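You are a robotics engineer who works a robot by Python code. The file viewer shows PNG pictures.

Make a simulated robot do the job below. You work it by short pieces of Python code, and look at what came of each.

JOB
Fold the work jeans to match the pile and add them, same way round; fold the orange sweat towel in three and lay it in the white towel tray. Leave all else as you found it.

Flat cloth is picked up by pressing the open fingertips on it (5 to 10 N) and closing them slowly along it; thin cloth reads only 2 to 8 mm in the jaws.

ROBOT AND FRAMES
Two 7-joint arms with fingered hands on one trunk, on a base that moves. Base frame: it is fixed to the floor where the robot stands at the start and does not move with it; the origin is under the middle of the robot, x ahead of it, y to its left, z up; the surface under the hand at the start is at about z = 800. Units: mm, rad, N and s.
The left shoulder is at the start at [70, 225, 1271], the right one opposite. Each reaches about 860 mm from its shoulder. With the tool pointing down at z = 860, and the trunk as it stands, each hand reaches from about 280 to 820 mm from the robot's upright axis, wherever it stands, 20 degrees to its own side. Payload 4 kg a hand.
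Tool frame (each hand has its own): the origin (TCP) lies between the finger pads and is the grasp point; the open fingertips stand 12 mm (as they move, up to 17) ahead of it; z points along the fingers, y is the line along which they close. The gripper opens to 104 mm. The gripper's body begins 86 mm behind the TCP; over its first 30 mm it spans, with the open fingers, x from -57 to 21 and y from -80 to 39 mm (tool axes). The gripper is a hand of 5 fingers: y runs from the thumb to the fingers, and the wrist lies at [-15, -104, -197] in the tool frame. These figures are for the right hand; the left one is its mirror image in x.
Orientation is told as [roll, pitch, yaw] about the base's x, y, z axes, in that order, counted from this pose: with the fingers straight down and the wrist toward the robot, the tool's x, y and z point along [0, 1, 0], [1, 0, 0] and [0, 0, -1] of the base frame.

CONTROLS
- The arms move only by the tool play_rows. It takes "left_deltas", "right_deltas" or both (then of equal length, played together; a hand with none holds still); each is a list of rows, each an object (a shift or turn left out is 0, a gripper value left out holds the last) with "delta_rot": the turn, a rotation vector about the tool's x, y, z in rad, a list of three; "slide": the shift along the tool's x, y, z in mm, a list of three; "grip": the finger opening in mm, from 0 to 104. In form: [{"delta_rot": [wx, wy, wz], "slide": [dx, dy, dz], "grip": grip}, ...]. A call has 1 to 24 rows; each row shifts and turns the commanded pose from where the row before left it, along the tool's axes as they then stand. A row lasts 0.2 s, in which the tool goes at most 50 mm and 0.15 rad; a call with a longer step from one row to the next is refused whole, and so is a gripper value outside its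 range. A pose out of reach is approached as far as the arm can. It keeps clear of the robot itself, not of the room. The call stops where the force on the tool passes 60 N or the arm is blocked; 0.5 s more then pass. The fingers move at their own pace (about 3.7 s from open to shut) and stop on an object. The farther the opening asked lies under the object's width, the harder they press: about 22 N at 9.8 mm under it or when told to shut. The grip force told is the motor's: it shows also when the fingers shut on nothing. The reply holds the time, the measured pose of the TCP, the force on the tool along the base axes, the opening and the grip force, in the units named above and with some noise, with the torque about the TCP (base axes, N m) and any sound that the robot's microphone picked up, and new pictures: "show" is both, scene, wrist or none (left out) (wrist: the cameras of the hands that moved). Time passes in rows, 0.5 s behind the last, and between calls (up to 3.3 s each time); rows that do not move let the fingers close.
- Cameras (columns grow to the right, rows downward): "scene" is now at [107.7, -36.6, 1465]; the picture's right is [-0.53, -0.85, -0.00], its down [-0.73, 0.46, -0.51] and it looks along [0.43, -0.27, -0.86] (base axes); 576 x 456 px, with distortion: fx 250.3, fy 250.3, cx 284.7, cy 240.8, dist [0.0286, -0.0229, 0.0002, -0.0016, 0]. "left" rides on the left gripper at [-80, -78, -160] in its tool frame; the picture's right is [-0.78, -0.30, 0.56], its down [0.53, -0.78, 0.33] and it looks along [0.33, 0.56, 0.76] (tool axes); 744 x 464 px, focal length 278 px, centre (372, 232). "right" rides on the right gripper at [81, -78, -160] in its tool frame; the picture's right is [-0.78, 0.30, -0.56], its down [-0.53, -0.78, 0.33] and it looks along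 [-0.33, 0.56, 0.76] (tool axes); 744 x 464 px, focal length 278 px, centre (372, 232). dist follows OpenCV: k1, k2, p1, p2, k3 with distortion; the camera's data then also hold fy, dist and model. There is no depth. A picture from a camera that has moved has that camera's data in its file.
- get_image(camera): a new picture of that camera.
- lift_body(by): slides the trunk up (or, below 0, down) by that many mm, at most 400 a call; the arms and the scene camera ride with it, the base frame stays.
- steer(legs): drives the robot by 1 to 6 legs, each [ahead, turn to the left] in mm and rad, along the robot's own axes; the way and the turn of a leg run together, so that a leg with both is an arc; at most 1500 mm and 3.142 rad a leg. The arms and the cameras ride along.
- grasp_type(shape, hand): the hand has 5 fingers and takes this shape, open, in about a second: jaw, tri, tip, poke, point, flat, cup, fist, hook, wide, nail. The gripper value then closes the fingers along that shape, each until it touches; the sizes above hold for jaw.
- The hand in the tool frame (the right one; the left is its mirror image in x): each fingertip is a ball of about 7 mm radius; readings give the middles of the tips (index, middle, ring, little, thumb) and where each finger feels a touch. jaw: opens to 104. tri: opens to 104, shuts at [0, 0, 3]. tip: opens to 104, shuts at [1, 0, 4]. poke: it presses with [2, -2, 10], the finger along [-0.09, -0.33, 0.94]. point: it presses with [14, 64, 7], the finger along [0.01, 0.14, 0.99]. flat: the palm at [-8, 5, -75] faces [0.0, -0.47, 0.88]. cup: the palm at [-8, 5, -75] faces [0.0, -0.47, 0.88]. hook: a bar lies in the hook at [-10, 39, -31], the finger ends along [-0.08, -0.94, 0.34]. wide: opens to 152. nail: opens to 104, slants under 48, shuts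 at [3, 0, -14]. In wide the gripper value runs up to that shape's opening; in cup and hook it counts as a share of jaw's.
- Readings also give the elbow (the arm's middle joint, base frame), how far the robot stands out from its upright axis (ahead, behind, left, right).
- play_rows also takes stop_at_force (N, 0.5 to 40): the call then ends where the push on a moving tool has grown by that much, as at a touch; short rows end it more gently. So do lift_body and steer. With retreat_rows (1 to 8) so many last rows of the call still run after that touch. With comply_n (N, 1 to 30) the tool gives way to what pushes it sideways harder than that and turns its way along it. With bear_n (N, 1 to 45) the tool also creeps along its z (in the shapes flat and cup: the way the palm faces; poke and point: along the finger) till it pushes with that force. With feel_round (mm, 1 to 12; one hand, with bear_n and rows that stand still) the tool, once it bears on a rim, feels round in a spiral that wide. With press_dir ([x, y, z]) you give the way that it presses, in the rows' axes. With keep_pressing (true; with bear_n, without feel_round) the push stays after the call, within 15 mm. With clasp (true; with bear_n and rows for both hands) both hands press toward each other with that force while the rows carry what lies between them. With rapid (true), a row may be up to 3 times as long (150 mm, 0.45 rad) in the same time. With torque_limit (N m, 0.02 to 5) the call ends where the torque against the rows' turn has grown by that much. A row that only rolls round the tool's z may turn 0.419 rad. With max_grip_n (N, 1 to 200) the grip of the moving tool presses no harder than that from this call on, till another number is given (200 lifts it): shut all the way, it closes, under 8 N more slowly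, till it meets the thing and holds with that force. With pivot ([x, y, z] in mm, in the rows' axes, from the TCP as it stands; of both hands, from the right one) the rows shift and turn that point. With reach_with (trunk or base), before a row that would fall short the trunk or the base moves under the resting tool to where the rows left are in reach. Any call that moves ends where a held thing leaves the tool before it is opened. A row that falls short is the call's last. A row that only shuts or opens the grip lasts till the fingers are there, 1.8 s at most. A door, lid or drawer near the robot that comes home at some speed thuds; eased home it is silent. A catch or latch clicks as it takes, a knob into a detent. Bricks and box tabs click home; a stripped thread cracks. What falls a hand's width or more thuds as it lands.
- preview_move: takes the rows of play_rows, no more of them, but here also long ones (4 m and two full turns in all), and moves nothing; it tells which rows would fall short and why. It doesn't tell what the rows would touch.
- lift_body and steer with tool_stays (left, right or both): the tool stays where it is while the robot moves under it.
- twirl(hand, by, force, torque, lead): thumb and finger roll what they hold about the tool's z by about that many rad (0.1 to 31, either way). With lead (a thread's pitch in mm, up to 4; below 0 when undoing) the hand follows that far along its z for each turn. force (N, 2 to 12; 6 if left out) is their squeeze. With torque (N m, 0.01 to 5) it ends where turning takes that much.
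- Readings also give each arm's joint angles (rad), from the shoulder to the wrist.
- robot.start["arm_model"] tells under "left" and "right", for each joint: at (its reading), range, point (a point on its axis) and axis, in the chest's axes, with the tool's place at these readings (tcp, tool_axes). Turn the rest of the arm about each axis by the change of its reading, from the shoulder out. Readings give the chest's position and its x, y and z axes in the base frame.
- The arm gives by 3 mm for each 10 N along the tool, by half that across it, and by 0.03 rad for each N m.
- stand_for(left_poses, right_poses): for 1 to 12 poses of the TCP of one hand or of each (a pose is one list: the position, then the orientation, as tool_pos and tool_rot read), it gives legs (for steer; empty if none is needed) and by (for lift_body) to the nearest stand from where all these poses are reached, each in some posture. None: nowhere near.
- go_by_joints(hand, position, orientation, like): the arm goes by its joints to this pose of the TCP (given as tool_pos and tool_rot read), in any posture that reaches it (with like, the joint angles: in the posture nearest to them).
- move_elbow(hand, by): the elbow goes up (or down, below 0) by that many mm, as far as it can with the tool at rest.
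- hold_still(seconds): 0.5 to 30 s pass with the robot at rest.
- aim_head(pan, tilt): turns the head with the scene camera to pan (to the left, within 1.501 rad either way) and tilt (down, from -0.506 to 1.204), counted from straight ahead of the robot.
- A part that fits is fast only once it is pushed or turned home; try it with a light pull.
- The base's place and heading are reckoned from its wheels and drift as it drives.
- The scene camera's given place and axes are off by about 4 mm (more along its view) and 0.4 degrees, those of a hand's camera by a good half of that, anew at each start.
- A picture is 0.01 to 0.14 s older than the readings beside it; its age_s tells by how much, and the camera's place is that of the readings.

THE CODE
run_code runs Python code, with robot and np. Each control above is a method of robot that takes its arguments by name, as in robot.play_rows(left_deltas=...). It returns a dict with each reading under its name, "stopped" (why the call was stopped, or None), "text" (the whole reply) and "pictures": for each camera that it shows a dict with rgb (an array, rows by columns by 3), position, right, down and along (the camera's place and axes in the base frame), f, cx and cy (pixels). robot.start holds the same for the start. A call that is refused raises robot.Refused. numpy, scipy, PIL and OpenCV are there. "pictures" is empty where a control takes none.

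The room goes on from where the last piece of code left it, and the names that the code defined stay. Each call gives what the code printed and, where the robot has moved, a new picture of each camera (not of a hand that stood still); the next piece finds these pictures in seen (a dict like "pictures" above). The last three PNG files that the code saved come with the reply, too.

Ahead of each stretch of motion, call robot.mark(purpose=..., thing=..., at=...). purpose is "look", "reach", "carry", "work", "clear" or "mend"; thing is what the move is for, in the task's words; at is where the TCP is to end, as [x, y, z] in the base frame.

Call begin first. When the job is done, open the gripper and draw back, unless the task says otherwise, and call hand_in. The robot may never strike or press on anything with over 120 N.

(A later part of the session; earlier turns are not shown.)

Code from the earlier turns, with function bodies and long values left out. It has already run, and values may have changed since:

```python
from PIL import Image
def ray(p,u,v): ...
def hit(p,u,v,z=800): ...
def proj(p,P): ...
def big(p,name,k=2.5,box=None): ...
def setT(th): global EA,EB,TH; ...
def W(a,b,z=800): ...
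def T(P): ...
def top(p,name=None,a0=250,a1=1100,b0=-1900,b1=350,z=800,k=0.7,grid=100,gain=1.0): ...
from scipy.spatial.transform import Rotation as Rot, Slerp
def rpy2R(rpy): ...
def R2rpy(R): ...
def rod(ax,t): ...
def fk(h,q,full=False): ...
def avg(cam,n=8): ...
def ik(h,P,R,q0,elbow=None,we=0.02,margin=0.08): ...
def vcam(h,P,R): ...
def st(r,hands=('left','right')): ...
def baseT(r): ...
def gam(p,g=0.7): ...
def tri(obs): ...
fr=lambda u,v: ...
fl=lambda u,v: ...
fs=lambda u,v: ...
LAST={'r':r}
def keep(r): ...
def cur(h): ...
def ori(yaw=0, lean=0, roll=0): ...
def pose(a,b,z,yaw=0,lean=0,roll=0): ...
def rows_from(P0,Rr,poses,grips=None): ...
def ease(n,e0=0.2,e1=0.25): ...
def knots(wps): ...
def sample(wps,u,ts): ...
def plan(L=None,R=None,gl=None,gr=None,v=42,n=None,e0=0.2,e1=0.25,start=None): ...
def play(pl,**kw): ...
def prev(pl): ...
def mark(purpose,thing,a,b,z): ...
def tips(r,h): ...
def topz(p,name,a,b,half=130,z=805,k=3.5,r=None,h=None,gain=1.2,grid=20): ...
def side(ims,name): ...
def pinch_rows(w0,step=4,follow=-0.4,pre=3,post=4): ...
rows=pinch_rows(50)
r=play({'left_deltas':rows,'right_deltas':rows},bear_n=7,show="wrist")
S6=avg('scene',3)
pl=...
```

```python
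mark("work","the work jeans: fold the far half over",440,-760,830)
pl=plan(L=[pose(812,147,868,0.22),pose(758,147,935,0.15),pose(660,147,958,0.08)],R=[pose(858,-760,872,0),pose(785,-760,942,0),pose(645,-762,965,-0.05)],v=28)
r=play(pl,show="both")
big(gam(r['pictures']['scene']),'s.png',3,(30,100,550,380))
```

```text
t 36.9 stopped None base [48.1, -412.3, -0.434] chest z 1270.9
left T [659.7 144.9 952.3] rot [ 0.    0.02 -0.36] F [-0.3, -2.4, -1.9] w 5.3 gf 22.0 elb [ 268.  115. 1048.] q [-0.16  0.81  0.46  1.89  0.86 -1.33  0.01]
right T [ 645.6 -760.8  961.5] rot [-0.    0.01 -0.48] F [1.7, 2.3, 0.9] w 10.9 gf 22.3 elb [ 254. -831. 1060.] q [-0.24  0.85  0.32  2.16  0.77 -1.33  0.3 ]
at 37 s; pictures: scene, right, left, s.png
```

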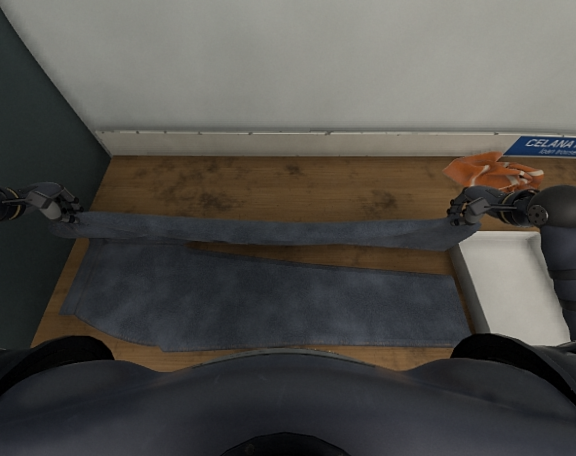

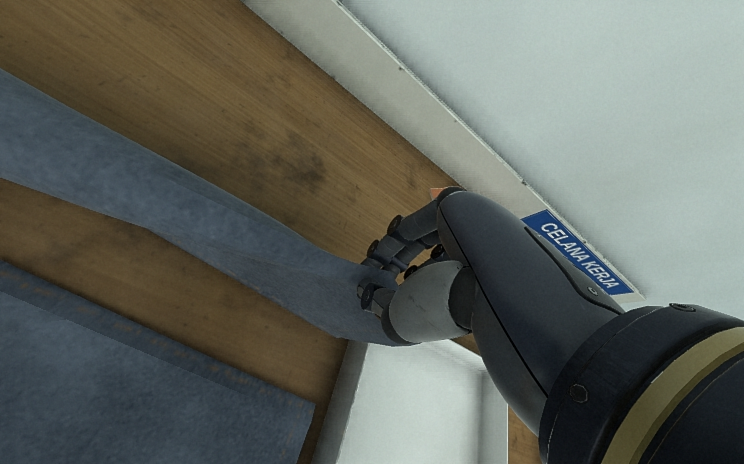

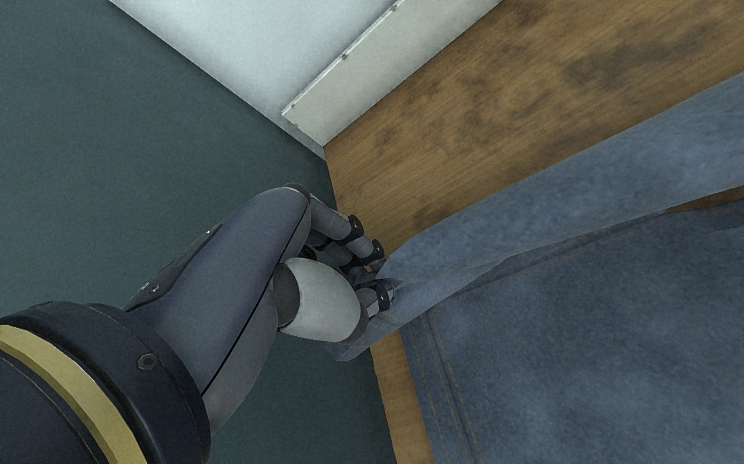

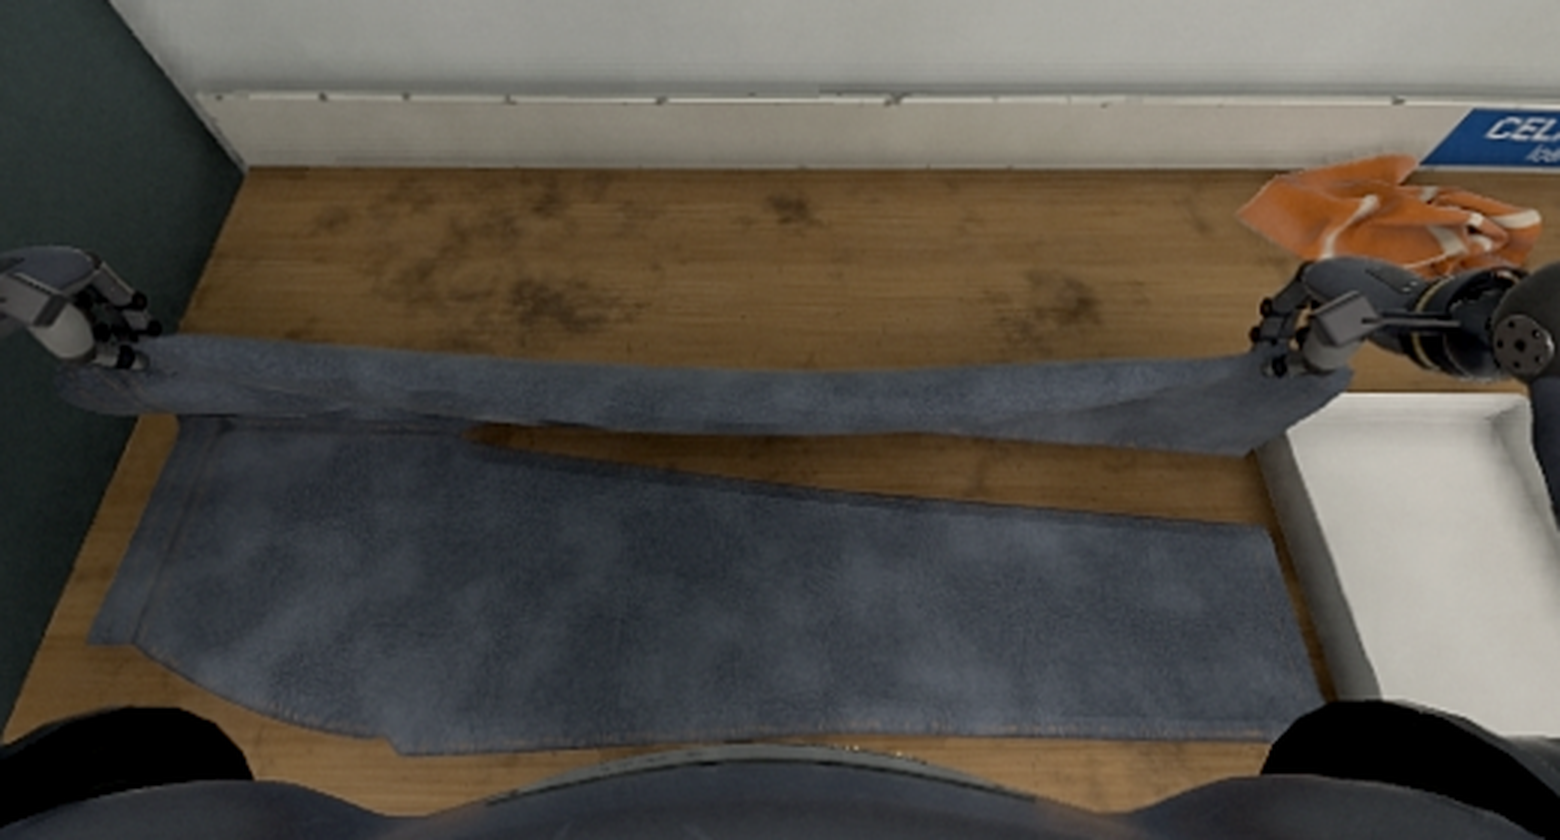

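```python
pl=plan(L=[pose(598,147,934,0.0,0.25),pose(548,147,890,-0.08,0.5),pose(522,147,846,-0.12,0.7)],R=[pose(580,-762,938,-0.08,0.25),pose(505,-762,900,-0.1,0.5),pose(455,-762,846,-0.12,0.7)],v=28)
prev(pl)
r=play(pl,show="both")
big(gam(r['pictures']['scene']),'s.png',3,(30,100,550,380))
```

```text
12 rows: every row is in reach
left fingertips at the last pose, as now bent (base frame): [[543.0, -97.0, 851.0], [551.0, -81.0, 851.0], [555.0, -64.0, 850.0], [557.0, -47.0, 860.0], [533.0, -85.0, 843.0]]
right fingertips at the last pose, as now bent (base frame): [[105.0, -885.0, 853.0], [98.0, -899.0, 854.0], [85.0, -910.0, 852.0], [71.0, -920.0, 864.0], [92.0, -881.0, 848.0]]
t 42.1 stopped None base [48.1, -412.3, -0.434] chest z 1271.7
left T [522.7 147.8 846.7] rot [ 0.   -0.7  -0.55] F [-0.2, -1.5, -1.2] w 5.0 gf 22.1 elb [138. -60. 985.] q [-0.52  0.16  0.93  1.64  1.88 -1.01 -1.57]
right T [ 454.4 -762.1  847.1] rot [-0.01 -0.7  -0.55] F [-0.4, 1.5, -0.3] w 10.9 gf 21.5 elb [  11. -682. 1121.] q [-1.13  0.3   0.37  1.98  0.25  0.39  0.26]
at 42 s; pictures: scene, right, left, s.png
```

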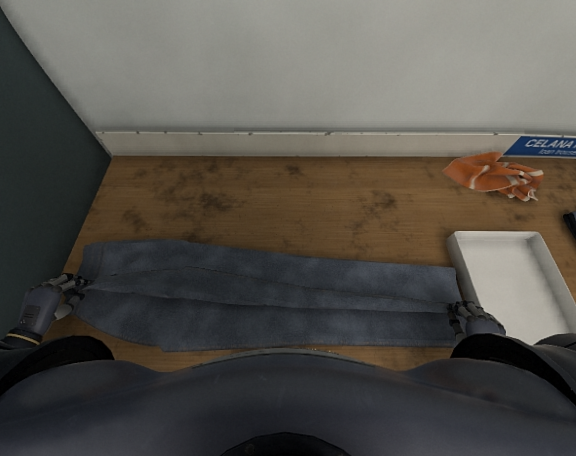

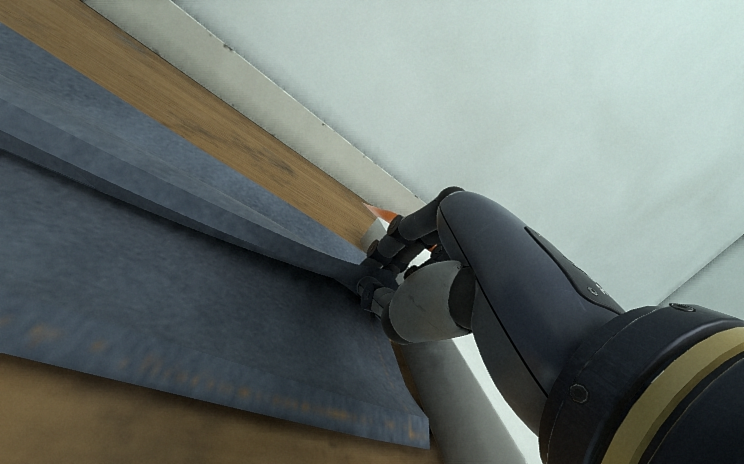

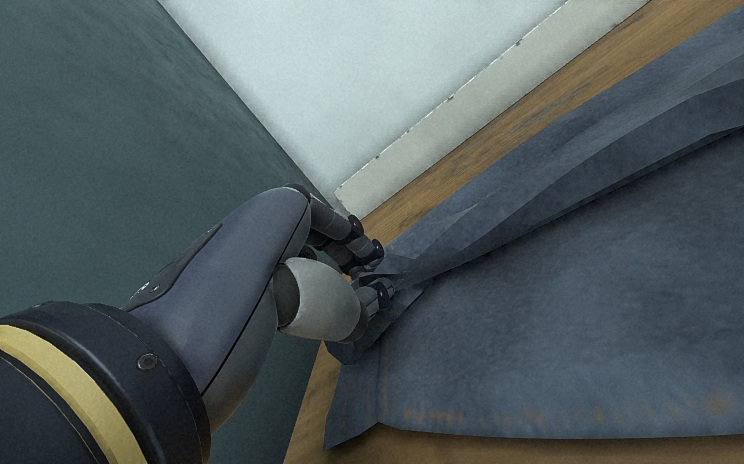

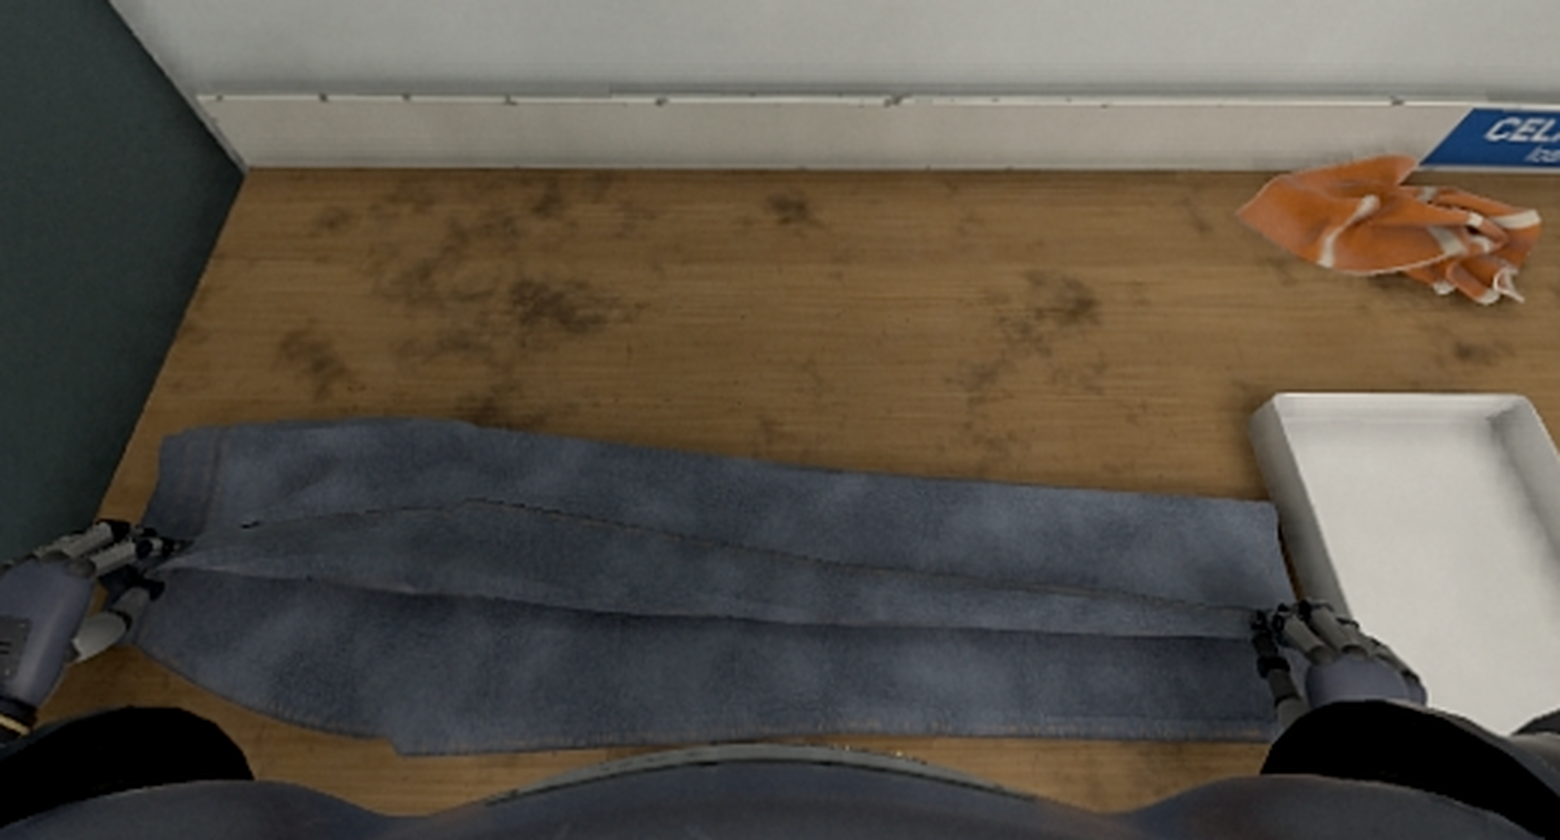

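```python
S7=avg('scene',4); top(gam(S7),'t5.png',z=815,b0=-900,b1=300,a0=300,a1=800,k=1.25,grid=50)
L7=avg('left',3);R7=avg('right',3)
big(gam(L7),'l.png',3,(290,50,744,464)); big(gam(R7),'r.png',3,(0,50,460,464))
```

```text
at 43 s; pictures: t5.png, l.png, r.png
```

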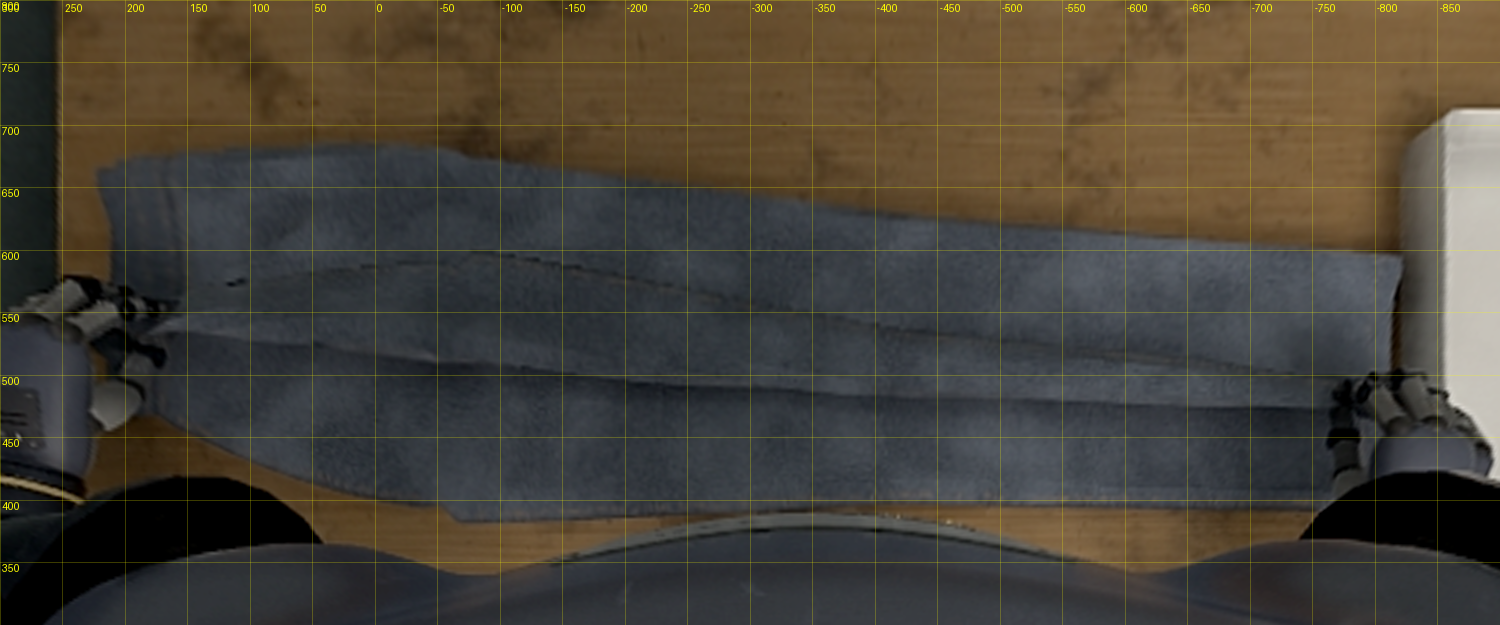

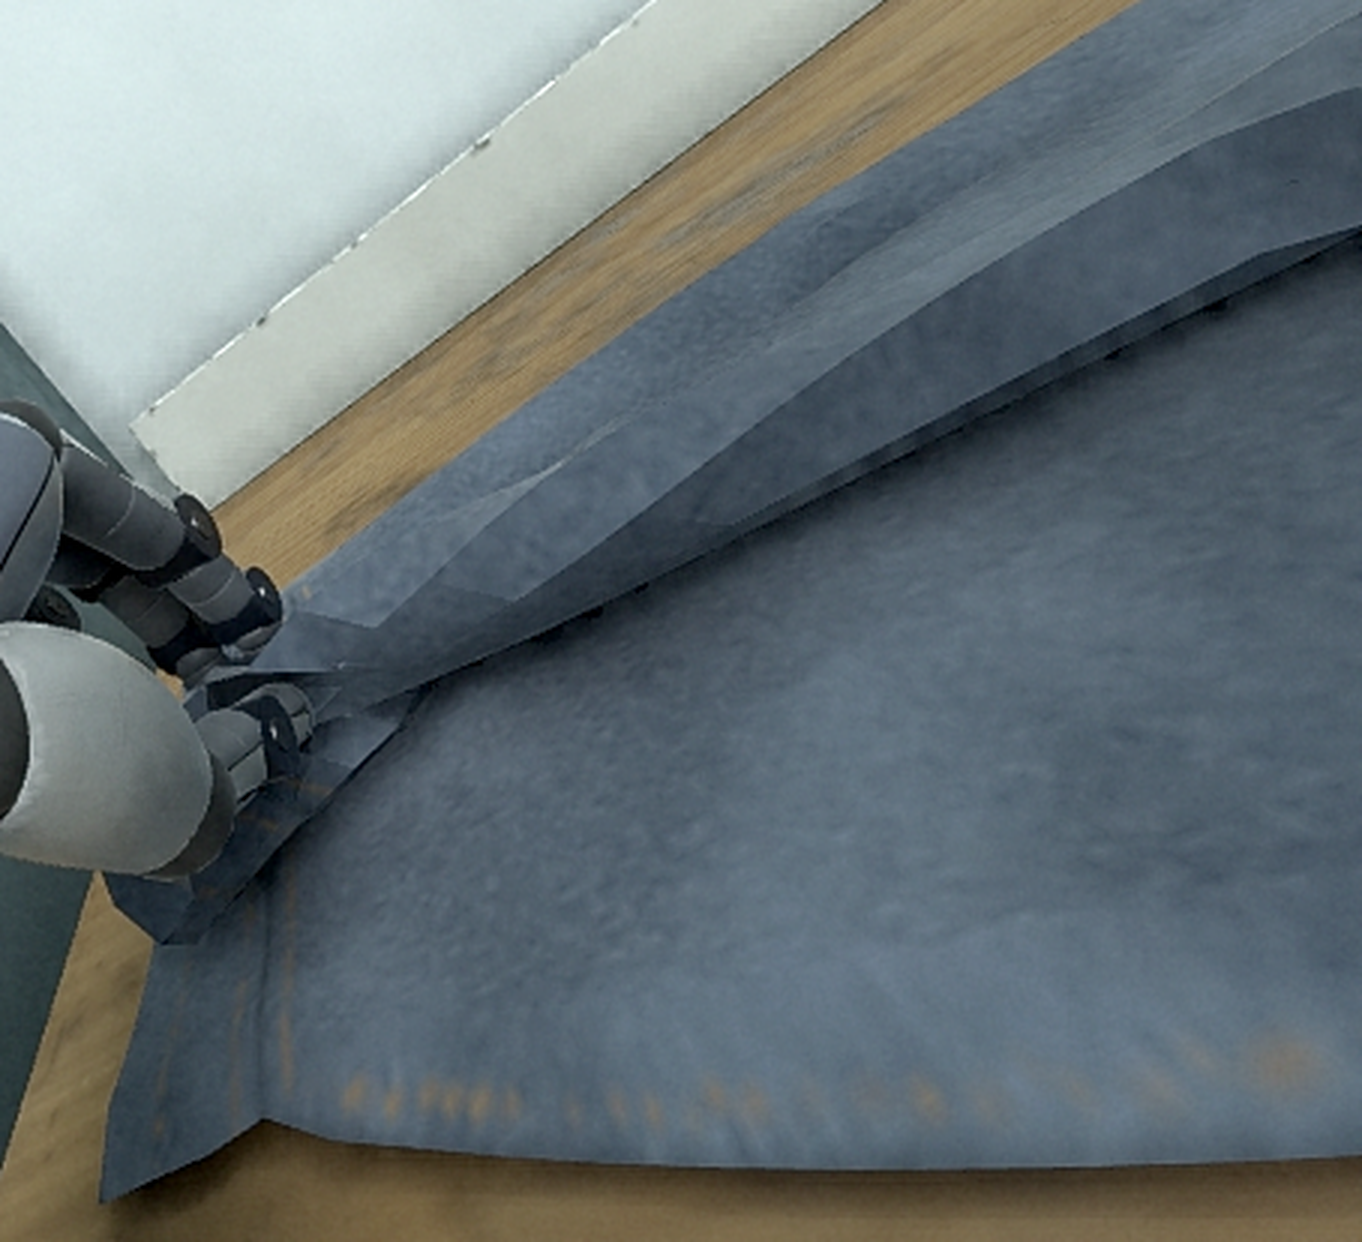

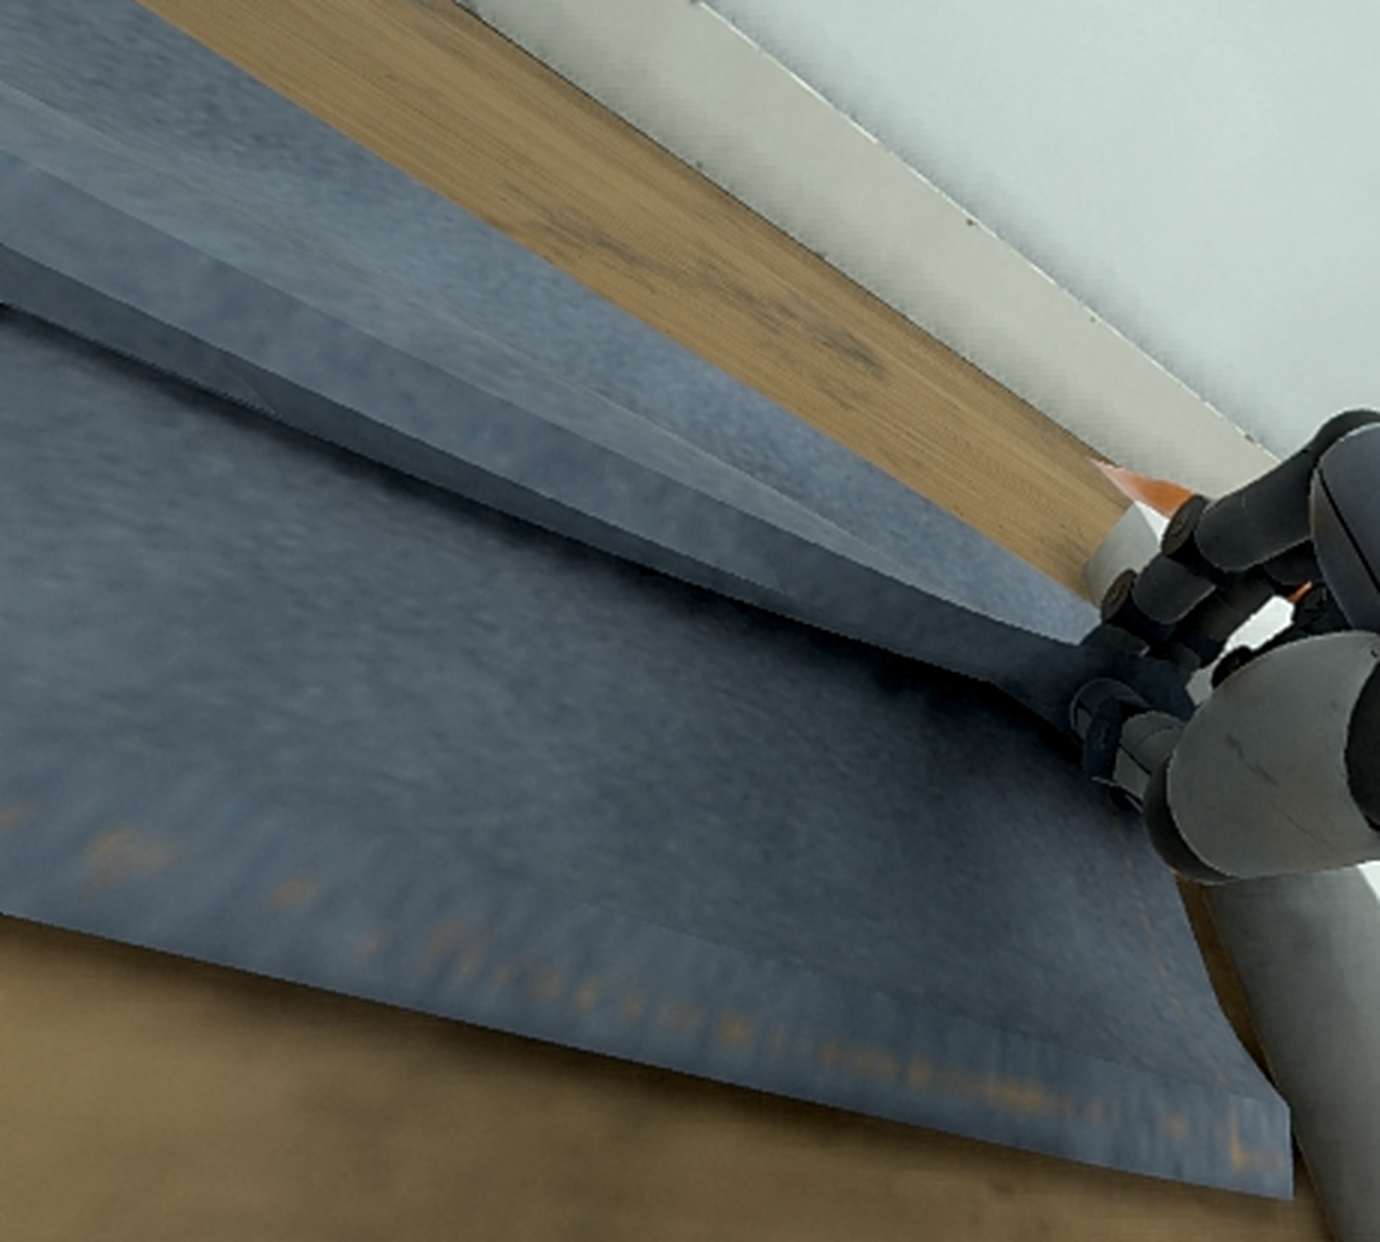

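```python
pl=plan(L=[pose(509,147,840,-0.12,0.7)],R=[pose(434,-762,840,-0.12,0.68)],v=10)
prev(pl)
r=play(pl)
mark("clear","the work jeans",430,-740,930)
r=play({'left_deltas':[{'grip':45.0}],'right_deltas':[{'grip':45.0}]})
pl=plan(L=[pose(470,142,870,-0.1,0.55),pose(455,120,945,-0.05,0.2)],R=[pose(400,-757,872,-0.12,0.5),pose(420,-745,945,-0.1,0.1)],v=25,gl=60,gr=60)
prev(pl)
r=play(pl,show="both")
S8=avg('scene',4); top(gam(S8),'t5.png',z=808,b0=-900,b1=300,a0=300,a1=800,k=1.25,grid=50)
```

```text
3 rows: every row is in reach
left fingertips at the last pose, as now bent (base frame): [[531.0, -93.0, 844.0], [539.0, -76.0, 844.0], [541.0, -58.0, 843.0], [544.0, -42.0, 854.0], [521.0, -81.0, 837.0]]
right fingertips at the last pose, as now bent (base frame): [[88.0, -877.0, 847.0], [79.0, -890.0, 847.0], [66.0, -901.0, 845.0], [53.0, -912.0, 857.0], [74.0, -873.0, 841.0]]
t 43.6 stopped None base [48.1, -412.3, -0.434] chest z 1271.2
left T [509.6 146.7 840.1] rot [ 0.   -0.7  -0.55] F [1.1, -3.3, -1.7] w 5.0 gf 21.7 elb [133. -65. 985.] q [-0.53  0.14  0.95  1.63  1.9  -1.03 -1.61]
right T [ 434.3 -761.5  839.2] rot [ 0.   -0.68 -0.55] F [-0.8, 2.3, 1.9] w 10.9 gf 21.7 elb [   4. -674. 1127.] q [-1.16  0.27  0.38  1.96  0.17  0.43  0.34]
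t 44.9 stopped None base [48.0, -412.3, -0.434] chest z 1271.2
left T [509.2 147.1 840.5] rot [ 0.   -0.7  -0.55] F [0.8, -1.4, -0.8] w 44.9 gf 0.0 elb [132. -64. 986.] q [-0.53  0.15  0.95  1.63  1.9  -1.03 -1.6 ]
right T [ 434.1 -762.1  839.5] rot [ 0.   -0.68 -0.55] F [-2.7, 0.7, 2.6] w 43.9 gf 0.1 elb [   4. -674. 1127.] q [-1.16  0.27  0.38  1.96  0.17  0.43  0.34]
8 rows: right hand would fall short: row 7, 8 (row 7: joint 4 at its end (1 is at the shoulder); short by 9.0 mm and 0.035 rad; the last pose is in reach with the trunk moved by 50.0 mm; with reach_with the robot looks for a place from which the rows are in reach)
left fingertips at the last pose, as now bent (base frame): [[487.0, -101.0, 947.0], [495.0, -86.0, 947.0], [503.0, -71.0, 951.0], [509.0, -57.0, 963.0], [437.0, -68.0, 936.0]]
right fingertips at the last pose, as now bent (base frame): [[98.0, -863.0, 945.0], [89.0, -878.0, 945.0], [80.0, -892.0, 949.0], [73.0, -906.0, 961.0], [42.0, -838.0, 940.0]]
t 47.1 stopped None base [48.0, -412.3, -0.434] chest z 1270.1
left T [454.5 123.2 937.9] rot [ 0.   -0.24 -0.49] F [1.0, -0.8, -0.2] w 58.7 gf 0.1 elb [  50.  -22. 1064.] q [-0.89  0.28  1.04  2.22  1.39 -1.02 -0.69]
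right T [ 411.4 -749.3  932. ] rot [ 0.01 -0.17 -0.54] F [0.6, -0.7, 0.6] w 59.7 gf 0.1 elb [   6. -597. 1097.] q [-1.05  0.01  0.91  2.51 -2.04  0.91  2.67]
at 47 s; pictures: scene, right, left, t5.png
```

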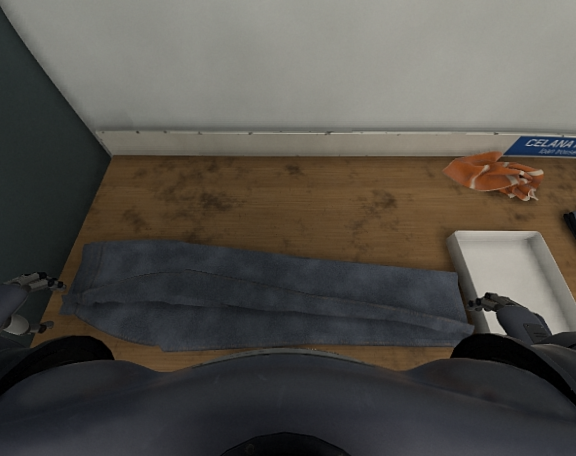

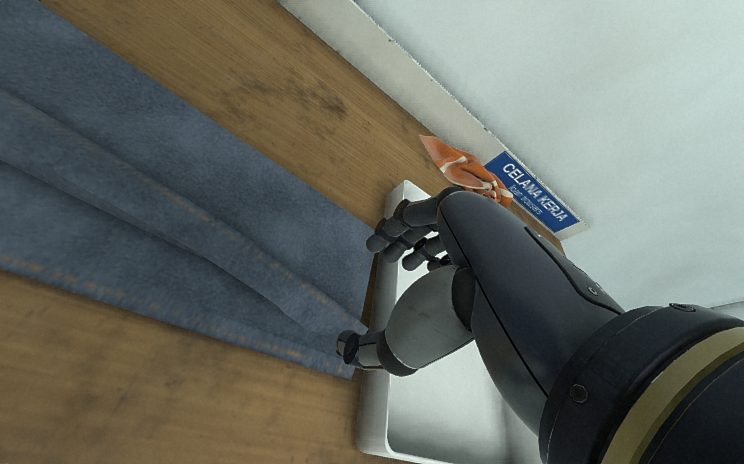

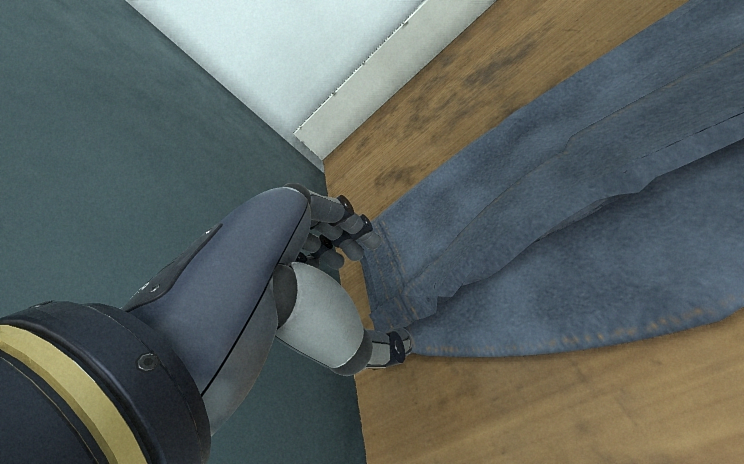

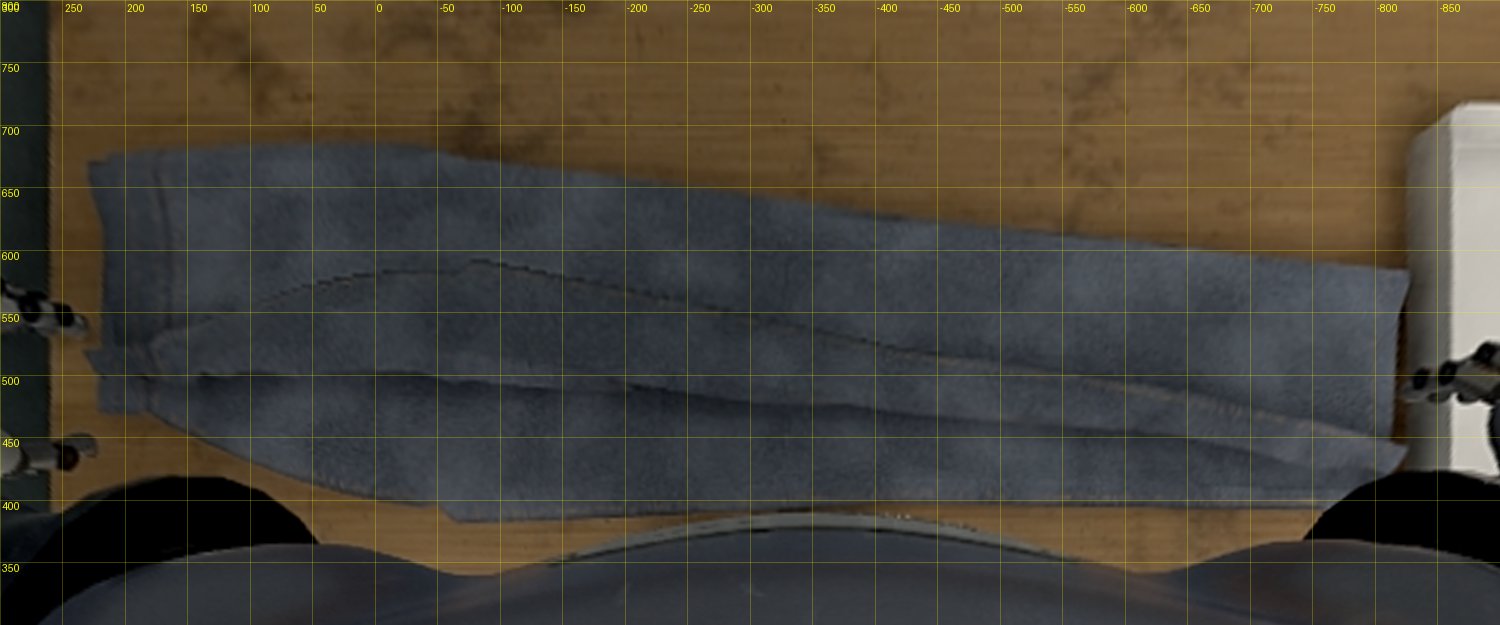

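```python
mark("mend","the work jeans: turned-back edge",570,-580,880)
r=keep(robot.steer(legs=[[-190,0]])); print(baseT(r))
def chest(r=None):
    r=r or LAST['r']; return np.array(r['chest position'],float),np.array(r['chest axes'],float).T
def ikw(h,ps,q0=None,el=None,**k):
    c,Rc=chest(); sg=1 if h=='left' else -1
    if q0 is None: q0=np.array([0.0,0.7,0.3,2.0,0.7,-1.4,0.3])
    if el is None: el=np.array([80,sg*430,-230])
    q,e,er,pts=ik(h,Rc.T@(ps[0]-c),Rc.T@ps[1],np.array(q0,float),np.array(el),**k)
    return q,e,er,np.array([T(c+Rc@p) for p in pts])
S9=avg('scene',4); top(gam(S9),'t5.png',z=808,b0=-900,b1=300,a0=280,a1=800,k=1.25,grid=50)
for h,b in (('left',-60),('right',-580)):
    for a,z in ((560,870),(560,832),(320,832)):
        q,e,er,pts=ikw(h,pose(a,b,z,0,-0.35)); print(h,a,q,round(e,1),pts[3].round(),pts[5].round())
```

```text
(np.float64(34.45833405324032), np.float64(-350.04688716552715), 0.0010000000000000009)
left 560 [ 0.47  0.62 -0.43  1.62  0.63 -1.53  0.38] 0.0 [ 242.   58. 1034.] [ 529.  -45. 1091.]
left 560 [ 0.44  0.61 -0.47  1.55  0.62 -1.42  0.37] 0.0 [ 236.   54. 1028.] [ 529.  -45. 1053.]
left 320 [-0.45  0.83 -0.11  2.3   0.5  -1.36  0.59] 0.0 [  23.  114. 1059.] [ 290.  -45. 1053.]
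right 560 [ 0.53  0.55 -0.57  1.65  0.58 -1.56  0.52] 0.1 [ 262. -740. 1030.] [ 529. -595. 1091.]
right 560 [ 0.5   0.54 -0.6   1.58  0.56 -1.46  0.52] 0.1 [ 255. -737. 1023.] [ 529. -595. 1053.]
right 320 [-0.21  0.84 -0.47  2.34  0.37 -1.45  0.84] 0.0 [  72. -817. 1044.] [ 290. -595. 1053.]
at 49 s; pictures: scene, right, left, t5.png
```

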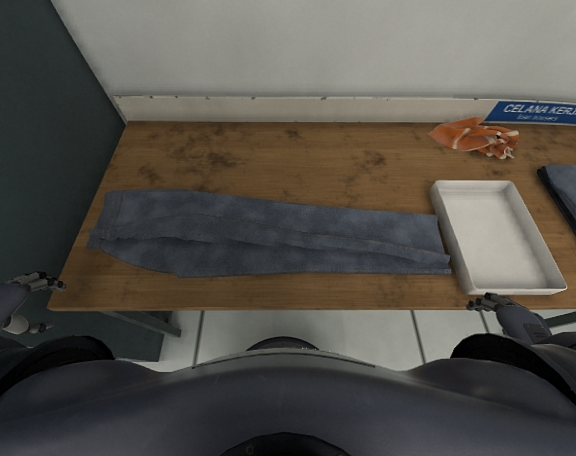

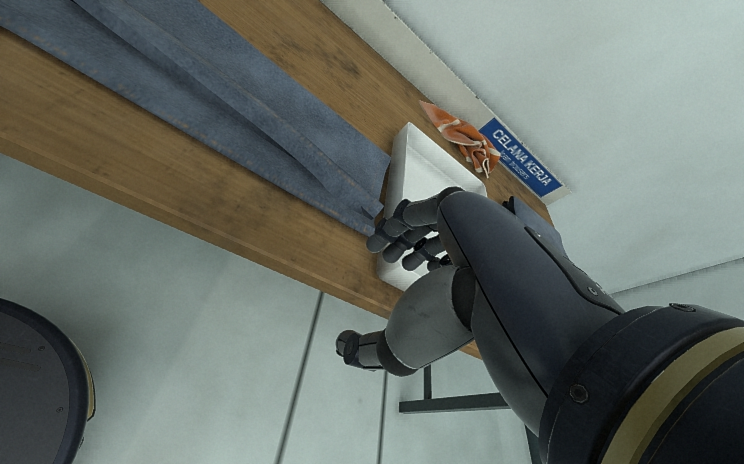

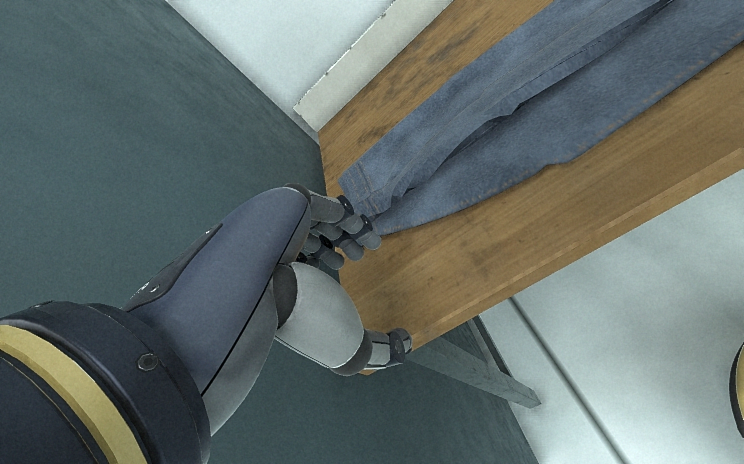

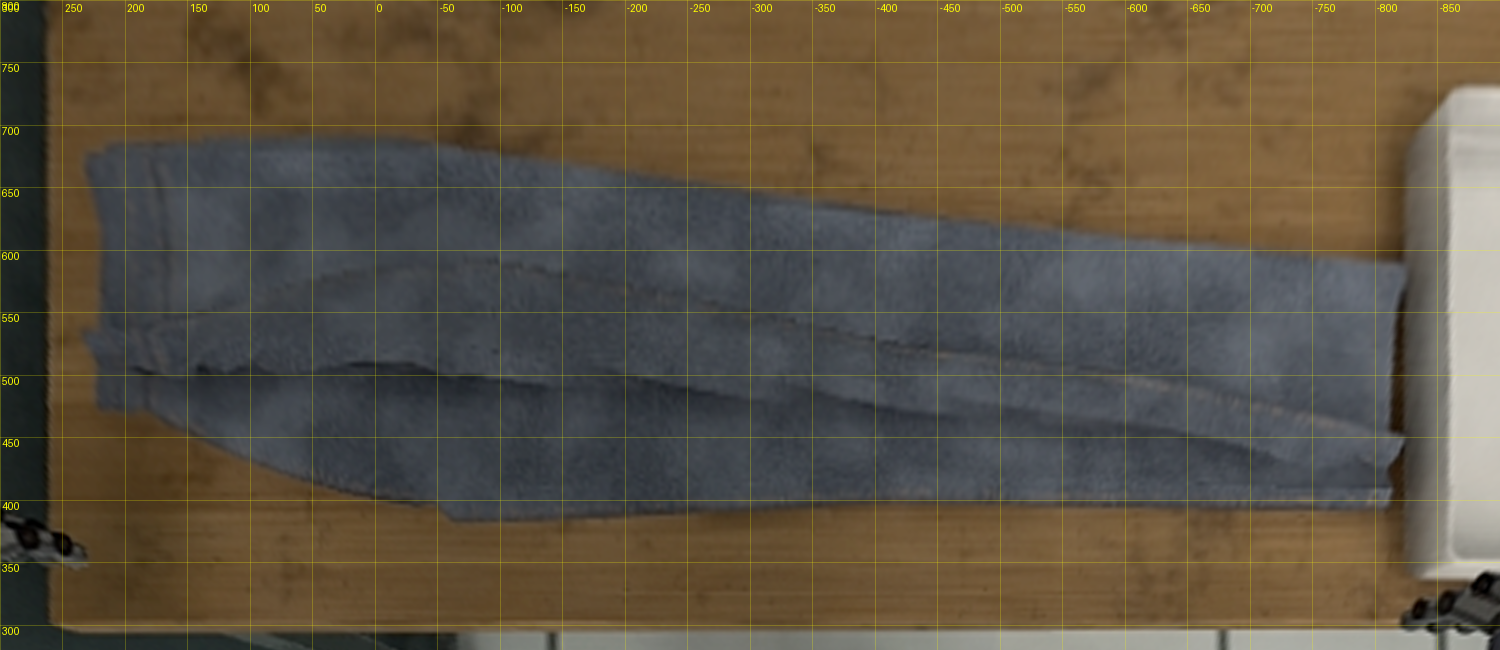

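```python
LN=-0.35
pl=plan(L=[pose(480,20,925,0,-0.3),pose(568,-45,870,0,LN)],R=[pose(400,-600,935,0,-0.2),pose(505,-450,870,0,LN)],gl=80,gr=80)
prev(pl)
pl2=plan(L=[pose(480,20,925,0,-0.3),pose(568,-45,870,0,LN),pose(568,-45,832,0,LN),pose(320,-45,832,0,LN)],R=[pose(400,-600,935,0,-0.2),pose(505,-450,870,0,LN),pose(505,-450,832,0,LN),pose(325,-450,832,0,LN)],gl=80,gr=80)
prev(pl2)
```

```text
14 rows: right hand would fall short: row 1, 2, 3, 4, 5, 6, 7, 8, 9, 10, 11, 12, 13, 14 (row 1: joint 4 at its end (1 is at the shoulder); short by 11.0 mm and 0.017 rad; another posture of the arm reaches the last pose; with reach_with the robot looks for a place from which the rows are in reach)
left fingertips at the last pose, as now bent (base frame): [[524.0, -298.0, 854.0], [531.0, -283.0, 854.0], [539.0, -268.0, 858.0], [551.0, -258.0, 868.0], [463.0, -263.0, 881.0]]
right fingertips at the last pose, as now bent (base frame): [[302.0, -628.0, 854.0], [294.0, -644.0, 854.0], [290.0, -659.0, 858.0], [289.0, -675.0, 868.0], [235.0, -604.0, 881.0]]
27 rows: right hand would fall short: row 1, 2, 3, 4, 5, 6, 7, 8, 9, 10, 11, 12, 13, 14 (row 1: joint 4 at its end (1 is at the shoulder); short by 6.0 mm and 0.017 rad; another posture of the arm reaches the last pose; with reach_with the robot looks for a place from which the rows are in reach)
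left fingertips at the last pose, as now bent (base frame): [[299.0, -194.0, 816.0], [306.0, -179.0, 816.0], [314.0, -164.0, 820.0], [326.0, -154.0, 830.0], [237.0, -160.0, 843.0]]
right fingertips at the last pose, as now bent (base frame): [[138.0, -553.0, 816.0], [131.0, -568.0, 816.0], [127.0, -584.0, 820.0], [126.0, -600.0, 830.0], [72.0, -529.0, 843.0]]
at 49 s; pictures: scene
```

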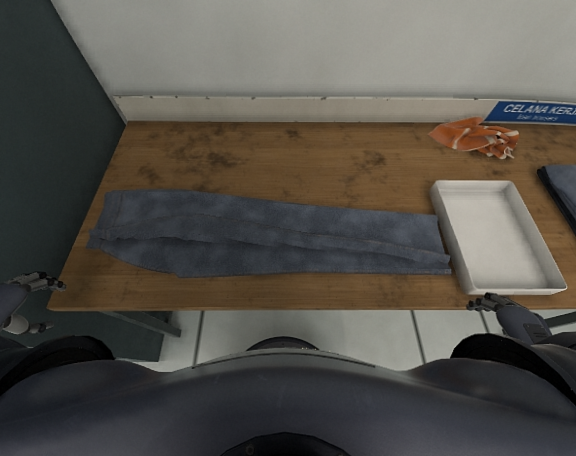

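```python
def jpath(h,q1,n=8):
    c,Rc=chest(); q0=np.array(LAST['r'][h+'_joint angles'])
    for t in np.linspace(0,1,n):
        p,Rt,pts,_=fk(h,q0+(q1-q0)*t,True); print(T(c+Rc@p).round(),'z-axis',T(Rc@Rt[:,2]).round(2),'elb',T(c+Rc@pts[3]).round(),'wr',T(c+Rc@pts[5]).round())
ps=pose(500,-450,895,0,LN); q,e,er,pts=ikw('right',ps); print(q,e); jpath('right',q)
```

```text
[ 0.56  0.39 -0.78  1.87  0.47 -1.76  0.84] 0.07216466580532396
[ 228. -749.  932.] z-axis [ 0.17 -0.01 -0.99] elb [-178. -596. 1097.] wr [  91. -750. 1109.]
[ 367. -698.  996.] z-axis [ 0.68  0.17 -0.71] elb [-128. -610. 1035.] wr [ 157. -732. 1063.]
[ 454. -687. 1062.] z-axis [ 0.91  0.2  -0.36] elb [ -65. -624.  989.] wr [ 232. -699. 1040.]
[ 525. -676. 1074.] z-axis [ 0.95  0.17 -0.25] elb [   6. -637.  960.] wr [ 306. -653. 1039.]
[ 589. -622. 1038.] z-axis [ 0.88  0.24 -0.41] elb [  80. -650.  948.] wr [ 367. -601. 1055.]
[ 614. -528.  982.] z-axis [ 0.61  0.39 -0.69] elb [ 153. -663.  955.] wr [ 414. -548. 1079.]
[ 577. -453.  926.] z-axis [ 0.14  0.35 -0.93] elb [ 221. -676.  977.] wr [ 446. -500. 1101.]
[ 500. -450.  895.] z-axis [-0.34  0.   -0.94] elb [ 280. -689. 1014.] wr [ 469. -465. 1116.]
at 49 s; pictures: none, as the robot has not moved
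```

```python
def gj(h,ps,q):
    r=keep(robot.go_by_joints(hand=h,position=ps[0].tolist(),orientation=R2rpy(ps[1]).tolist(),like=np.asarray(q).tolist())); st(r,[h]); return r
def okplay(pl,**kw):
    n=len(next(iter(pl.values())))
    q=pl
    if n>24:
        k=int(np.ceil(n/24)); q={}
        for a,rows in pl.items():
            p=np.zeros(3); R=np.eye(3); ps=[]
            for x in rows: p=p+R@np.array(x.get('slide',[0,0,0])); R=R@Rot.from_rotvec(x.get('delta_rot',[0,0,0])).as_matrix(); ps.append((p,R))
            q[a]=rows_from(np.zeros(3),np.eye(3),ps[::-1][::k][::-1])
    t=robot.preview_move(**q)['text']
    if 'every row is in reach' not in t: raise RuntimeError(t)
    return play(pl,**kw)
mark("mend","the work jeans: turned-back edge",500,-450,870)
r=gj('right',ps,q)
pl=plan(L=[pose(480,20,925,0,-0.3),pose(568,-45,862,0,LN)],R=[pose(495,-450,862,0,LN)],gl=80,gr=80)
r=okplay(pl,show="wrist")
print(tips(r,'left'),tips(r,'right'))
side([topz(r['pictures']['left'],None,560,-70,half=150,z=808,r=r,h='left',k=2.6),topz(r['pictures']['right'],None,500,-430,half=150,z=808,r=r,h='right',k=2.6)],'z.png')
```

```text
t 55.3 stopped None base [-115.6, -332.2, -0.432] chest z 1270.3
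right T [ 499.7 -449.6  894.8] rot [ 0.    0.35 -0.44] F [2.1, -1.8, 0.2] w 59.7 gf 0.0 elb [ 277. -685. 1011.] q [ 0.55  0.37 -0.76  1.86  0.45 -1.77  0.83]
t 57.9 stopped None base [-115.6, -332.2, -0.432] chest z 1270.5
left T [568.2 -44.8 862.4] rot [ 0.01  0.35 -0.43] F [-0.1, -1.7, -1.3] w 78.9 gf 0.0 elb [ 241.   43. 1025.] q [ 0.45  0.56 -0.34  1.55  0.58 -1.53  0.27]
right T [ 496.2 -449.9  862.3] rot [ 0.    0.35 -0.43] F [-1.0, -0.5, 0.5] w 80.9 gf 0.1 elb [ 264. -687. 1004.] q [ 0.5   0.38 -0.79  1.82  0.41 -1.69  0.82]
[[611.18 -50.81 842.34]
 [610.64 -33.41 842.54]
 [612.4  -17.13 845.83]
 [618.42  -2.42 860.54]
 [521.77 -45.14 876.19]] [[ 538.96 -443.86  841.61]
 [ 539.13 -460.56  843.07]
 [ 541.68 -476.35  846.1 ]
 [ 545.8  -492.43  858.99]
 [ 450.24 -449.81  876.14]]
at 58 s; pictures: scene, right, left, z.png
```

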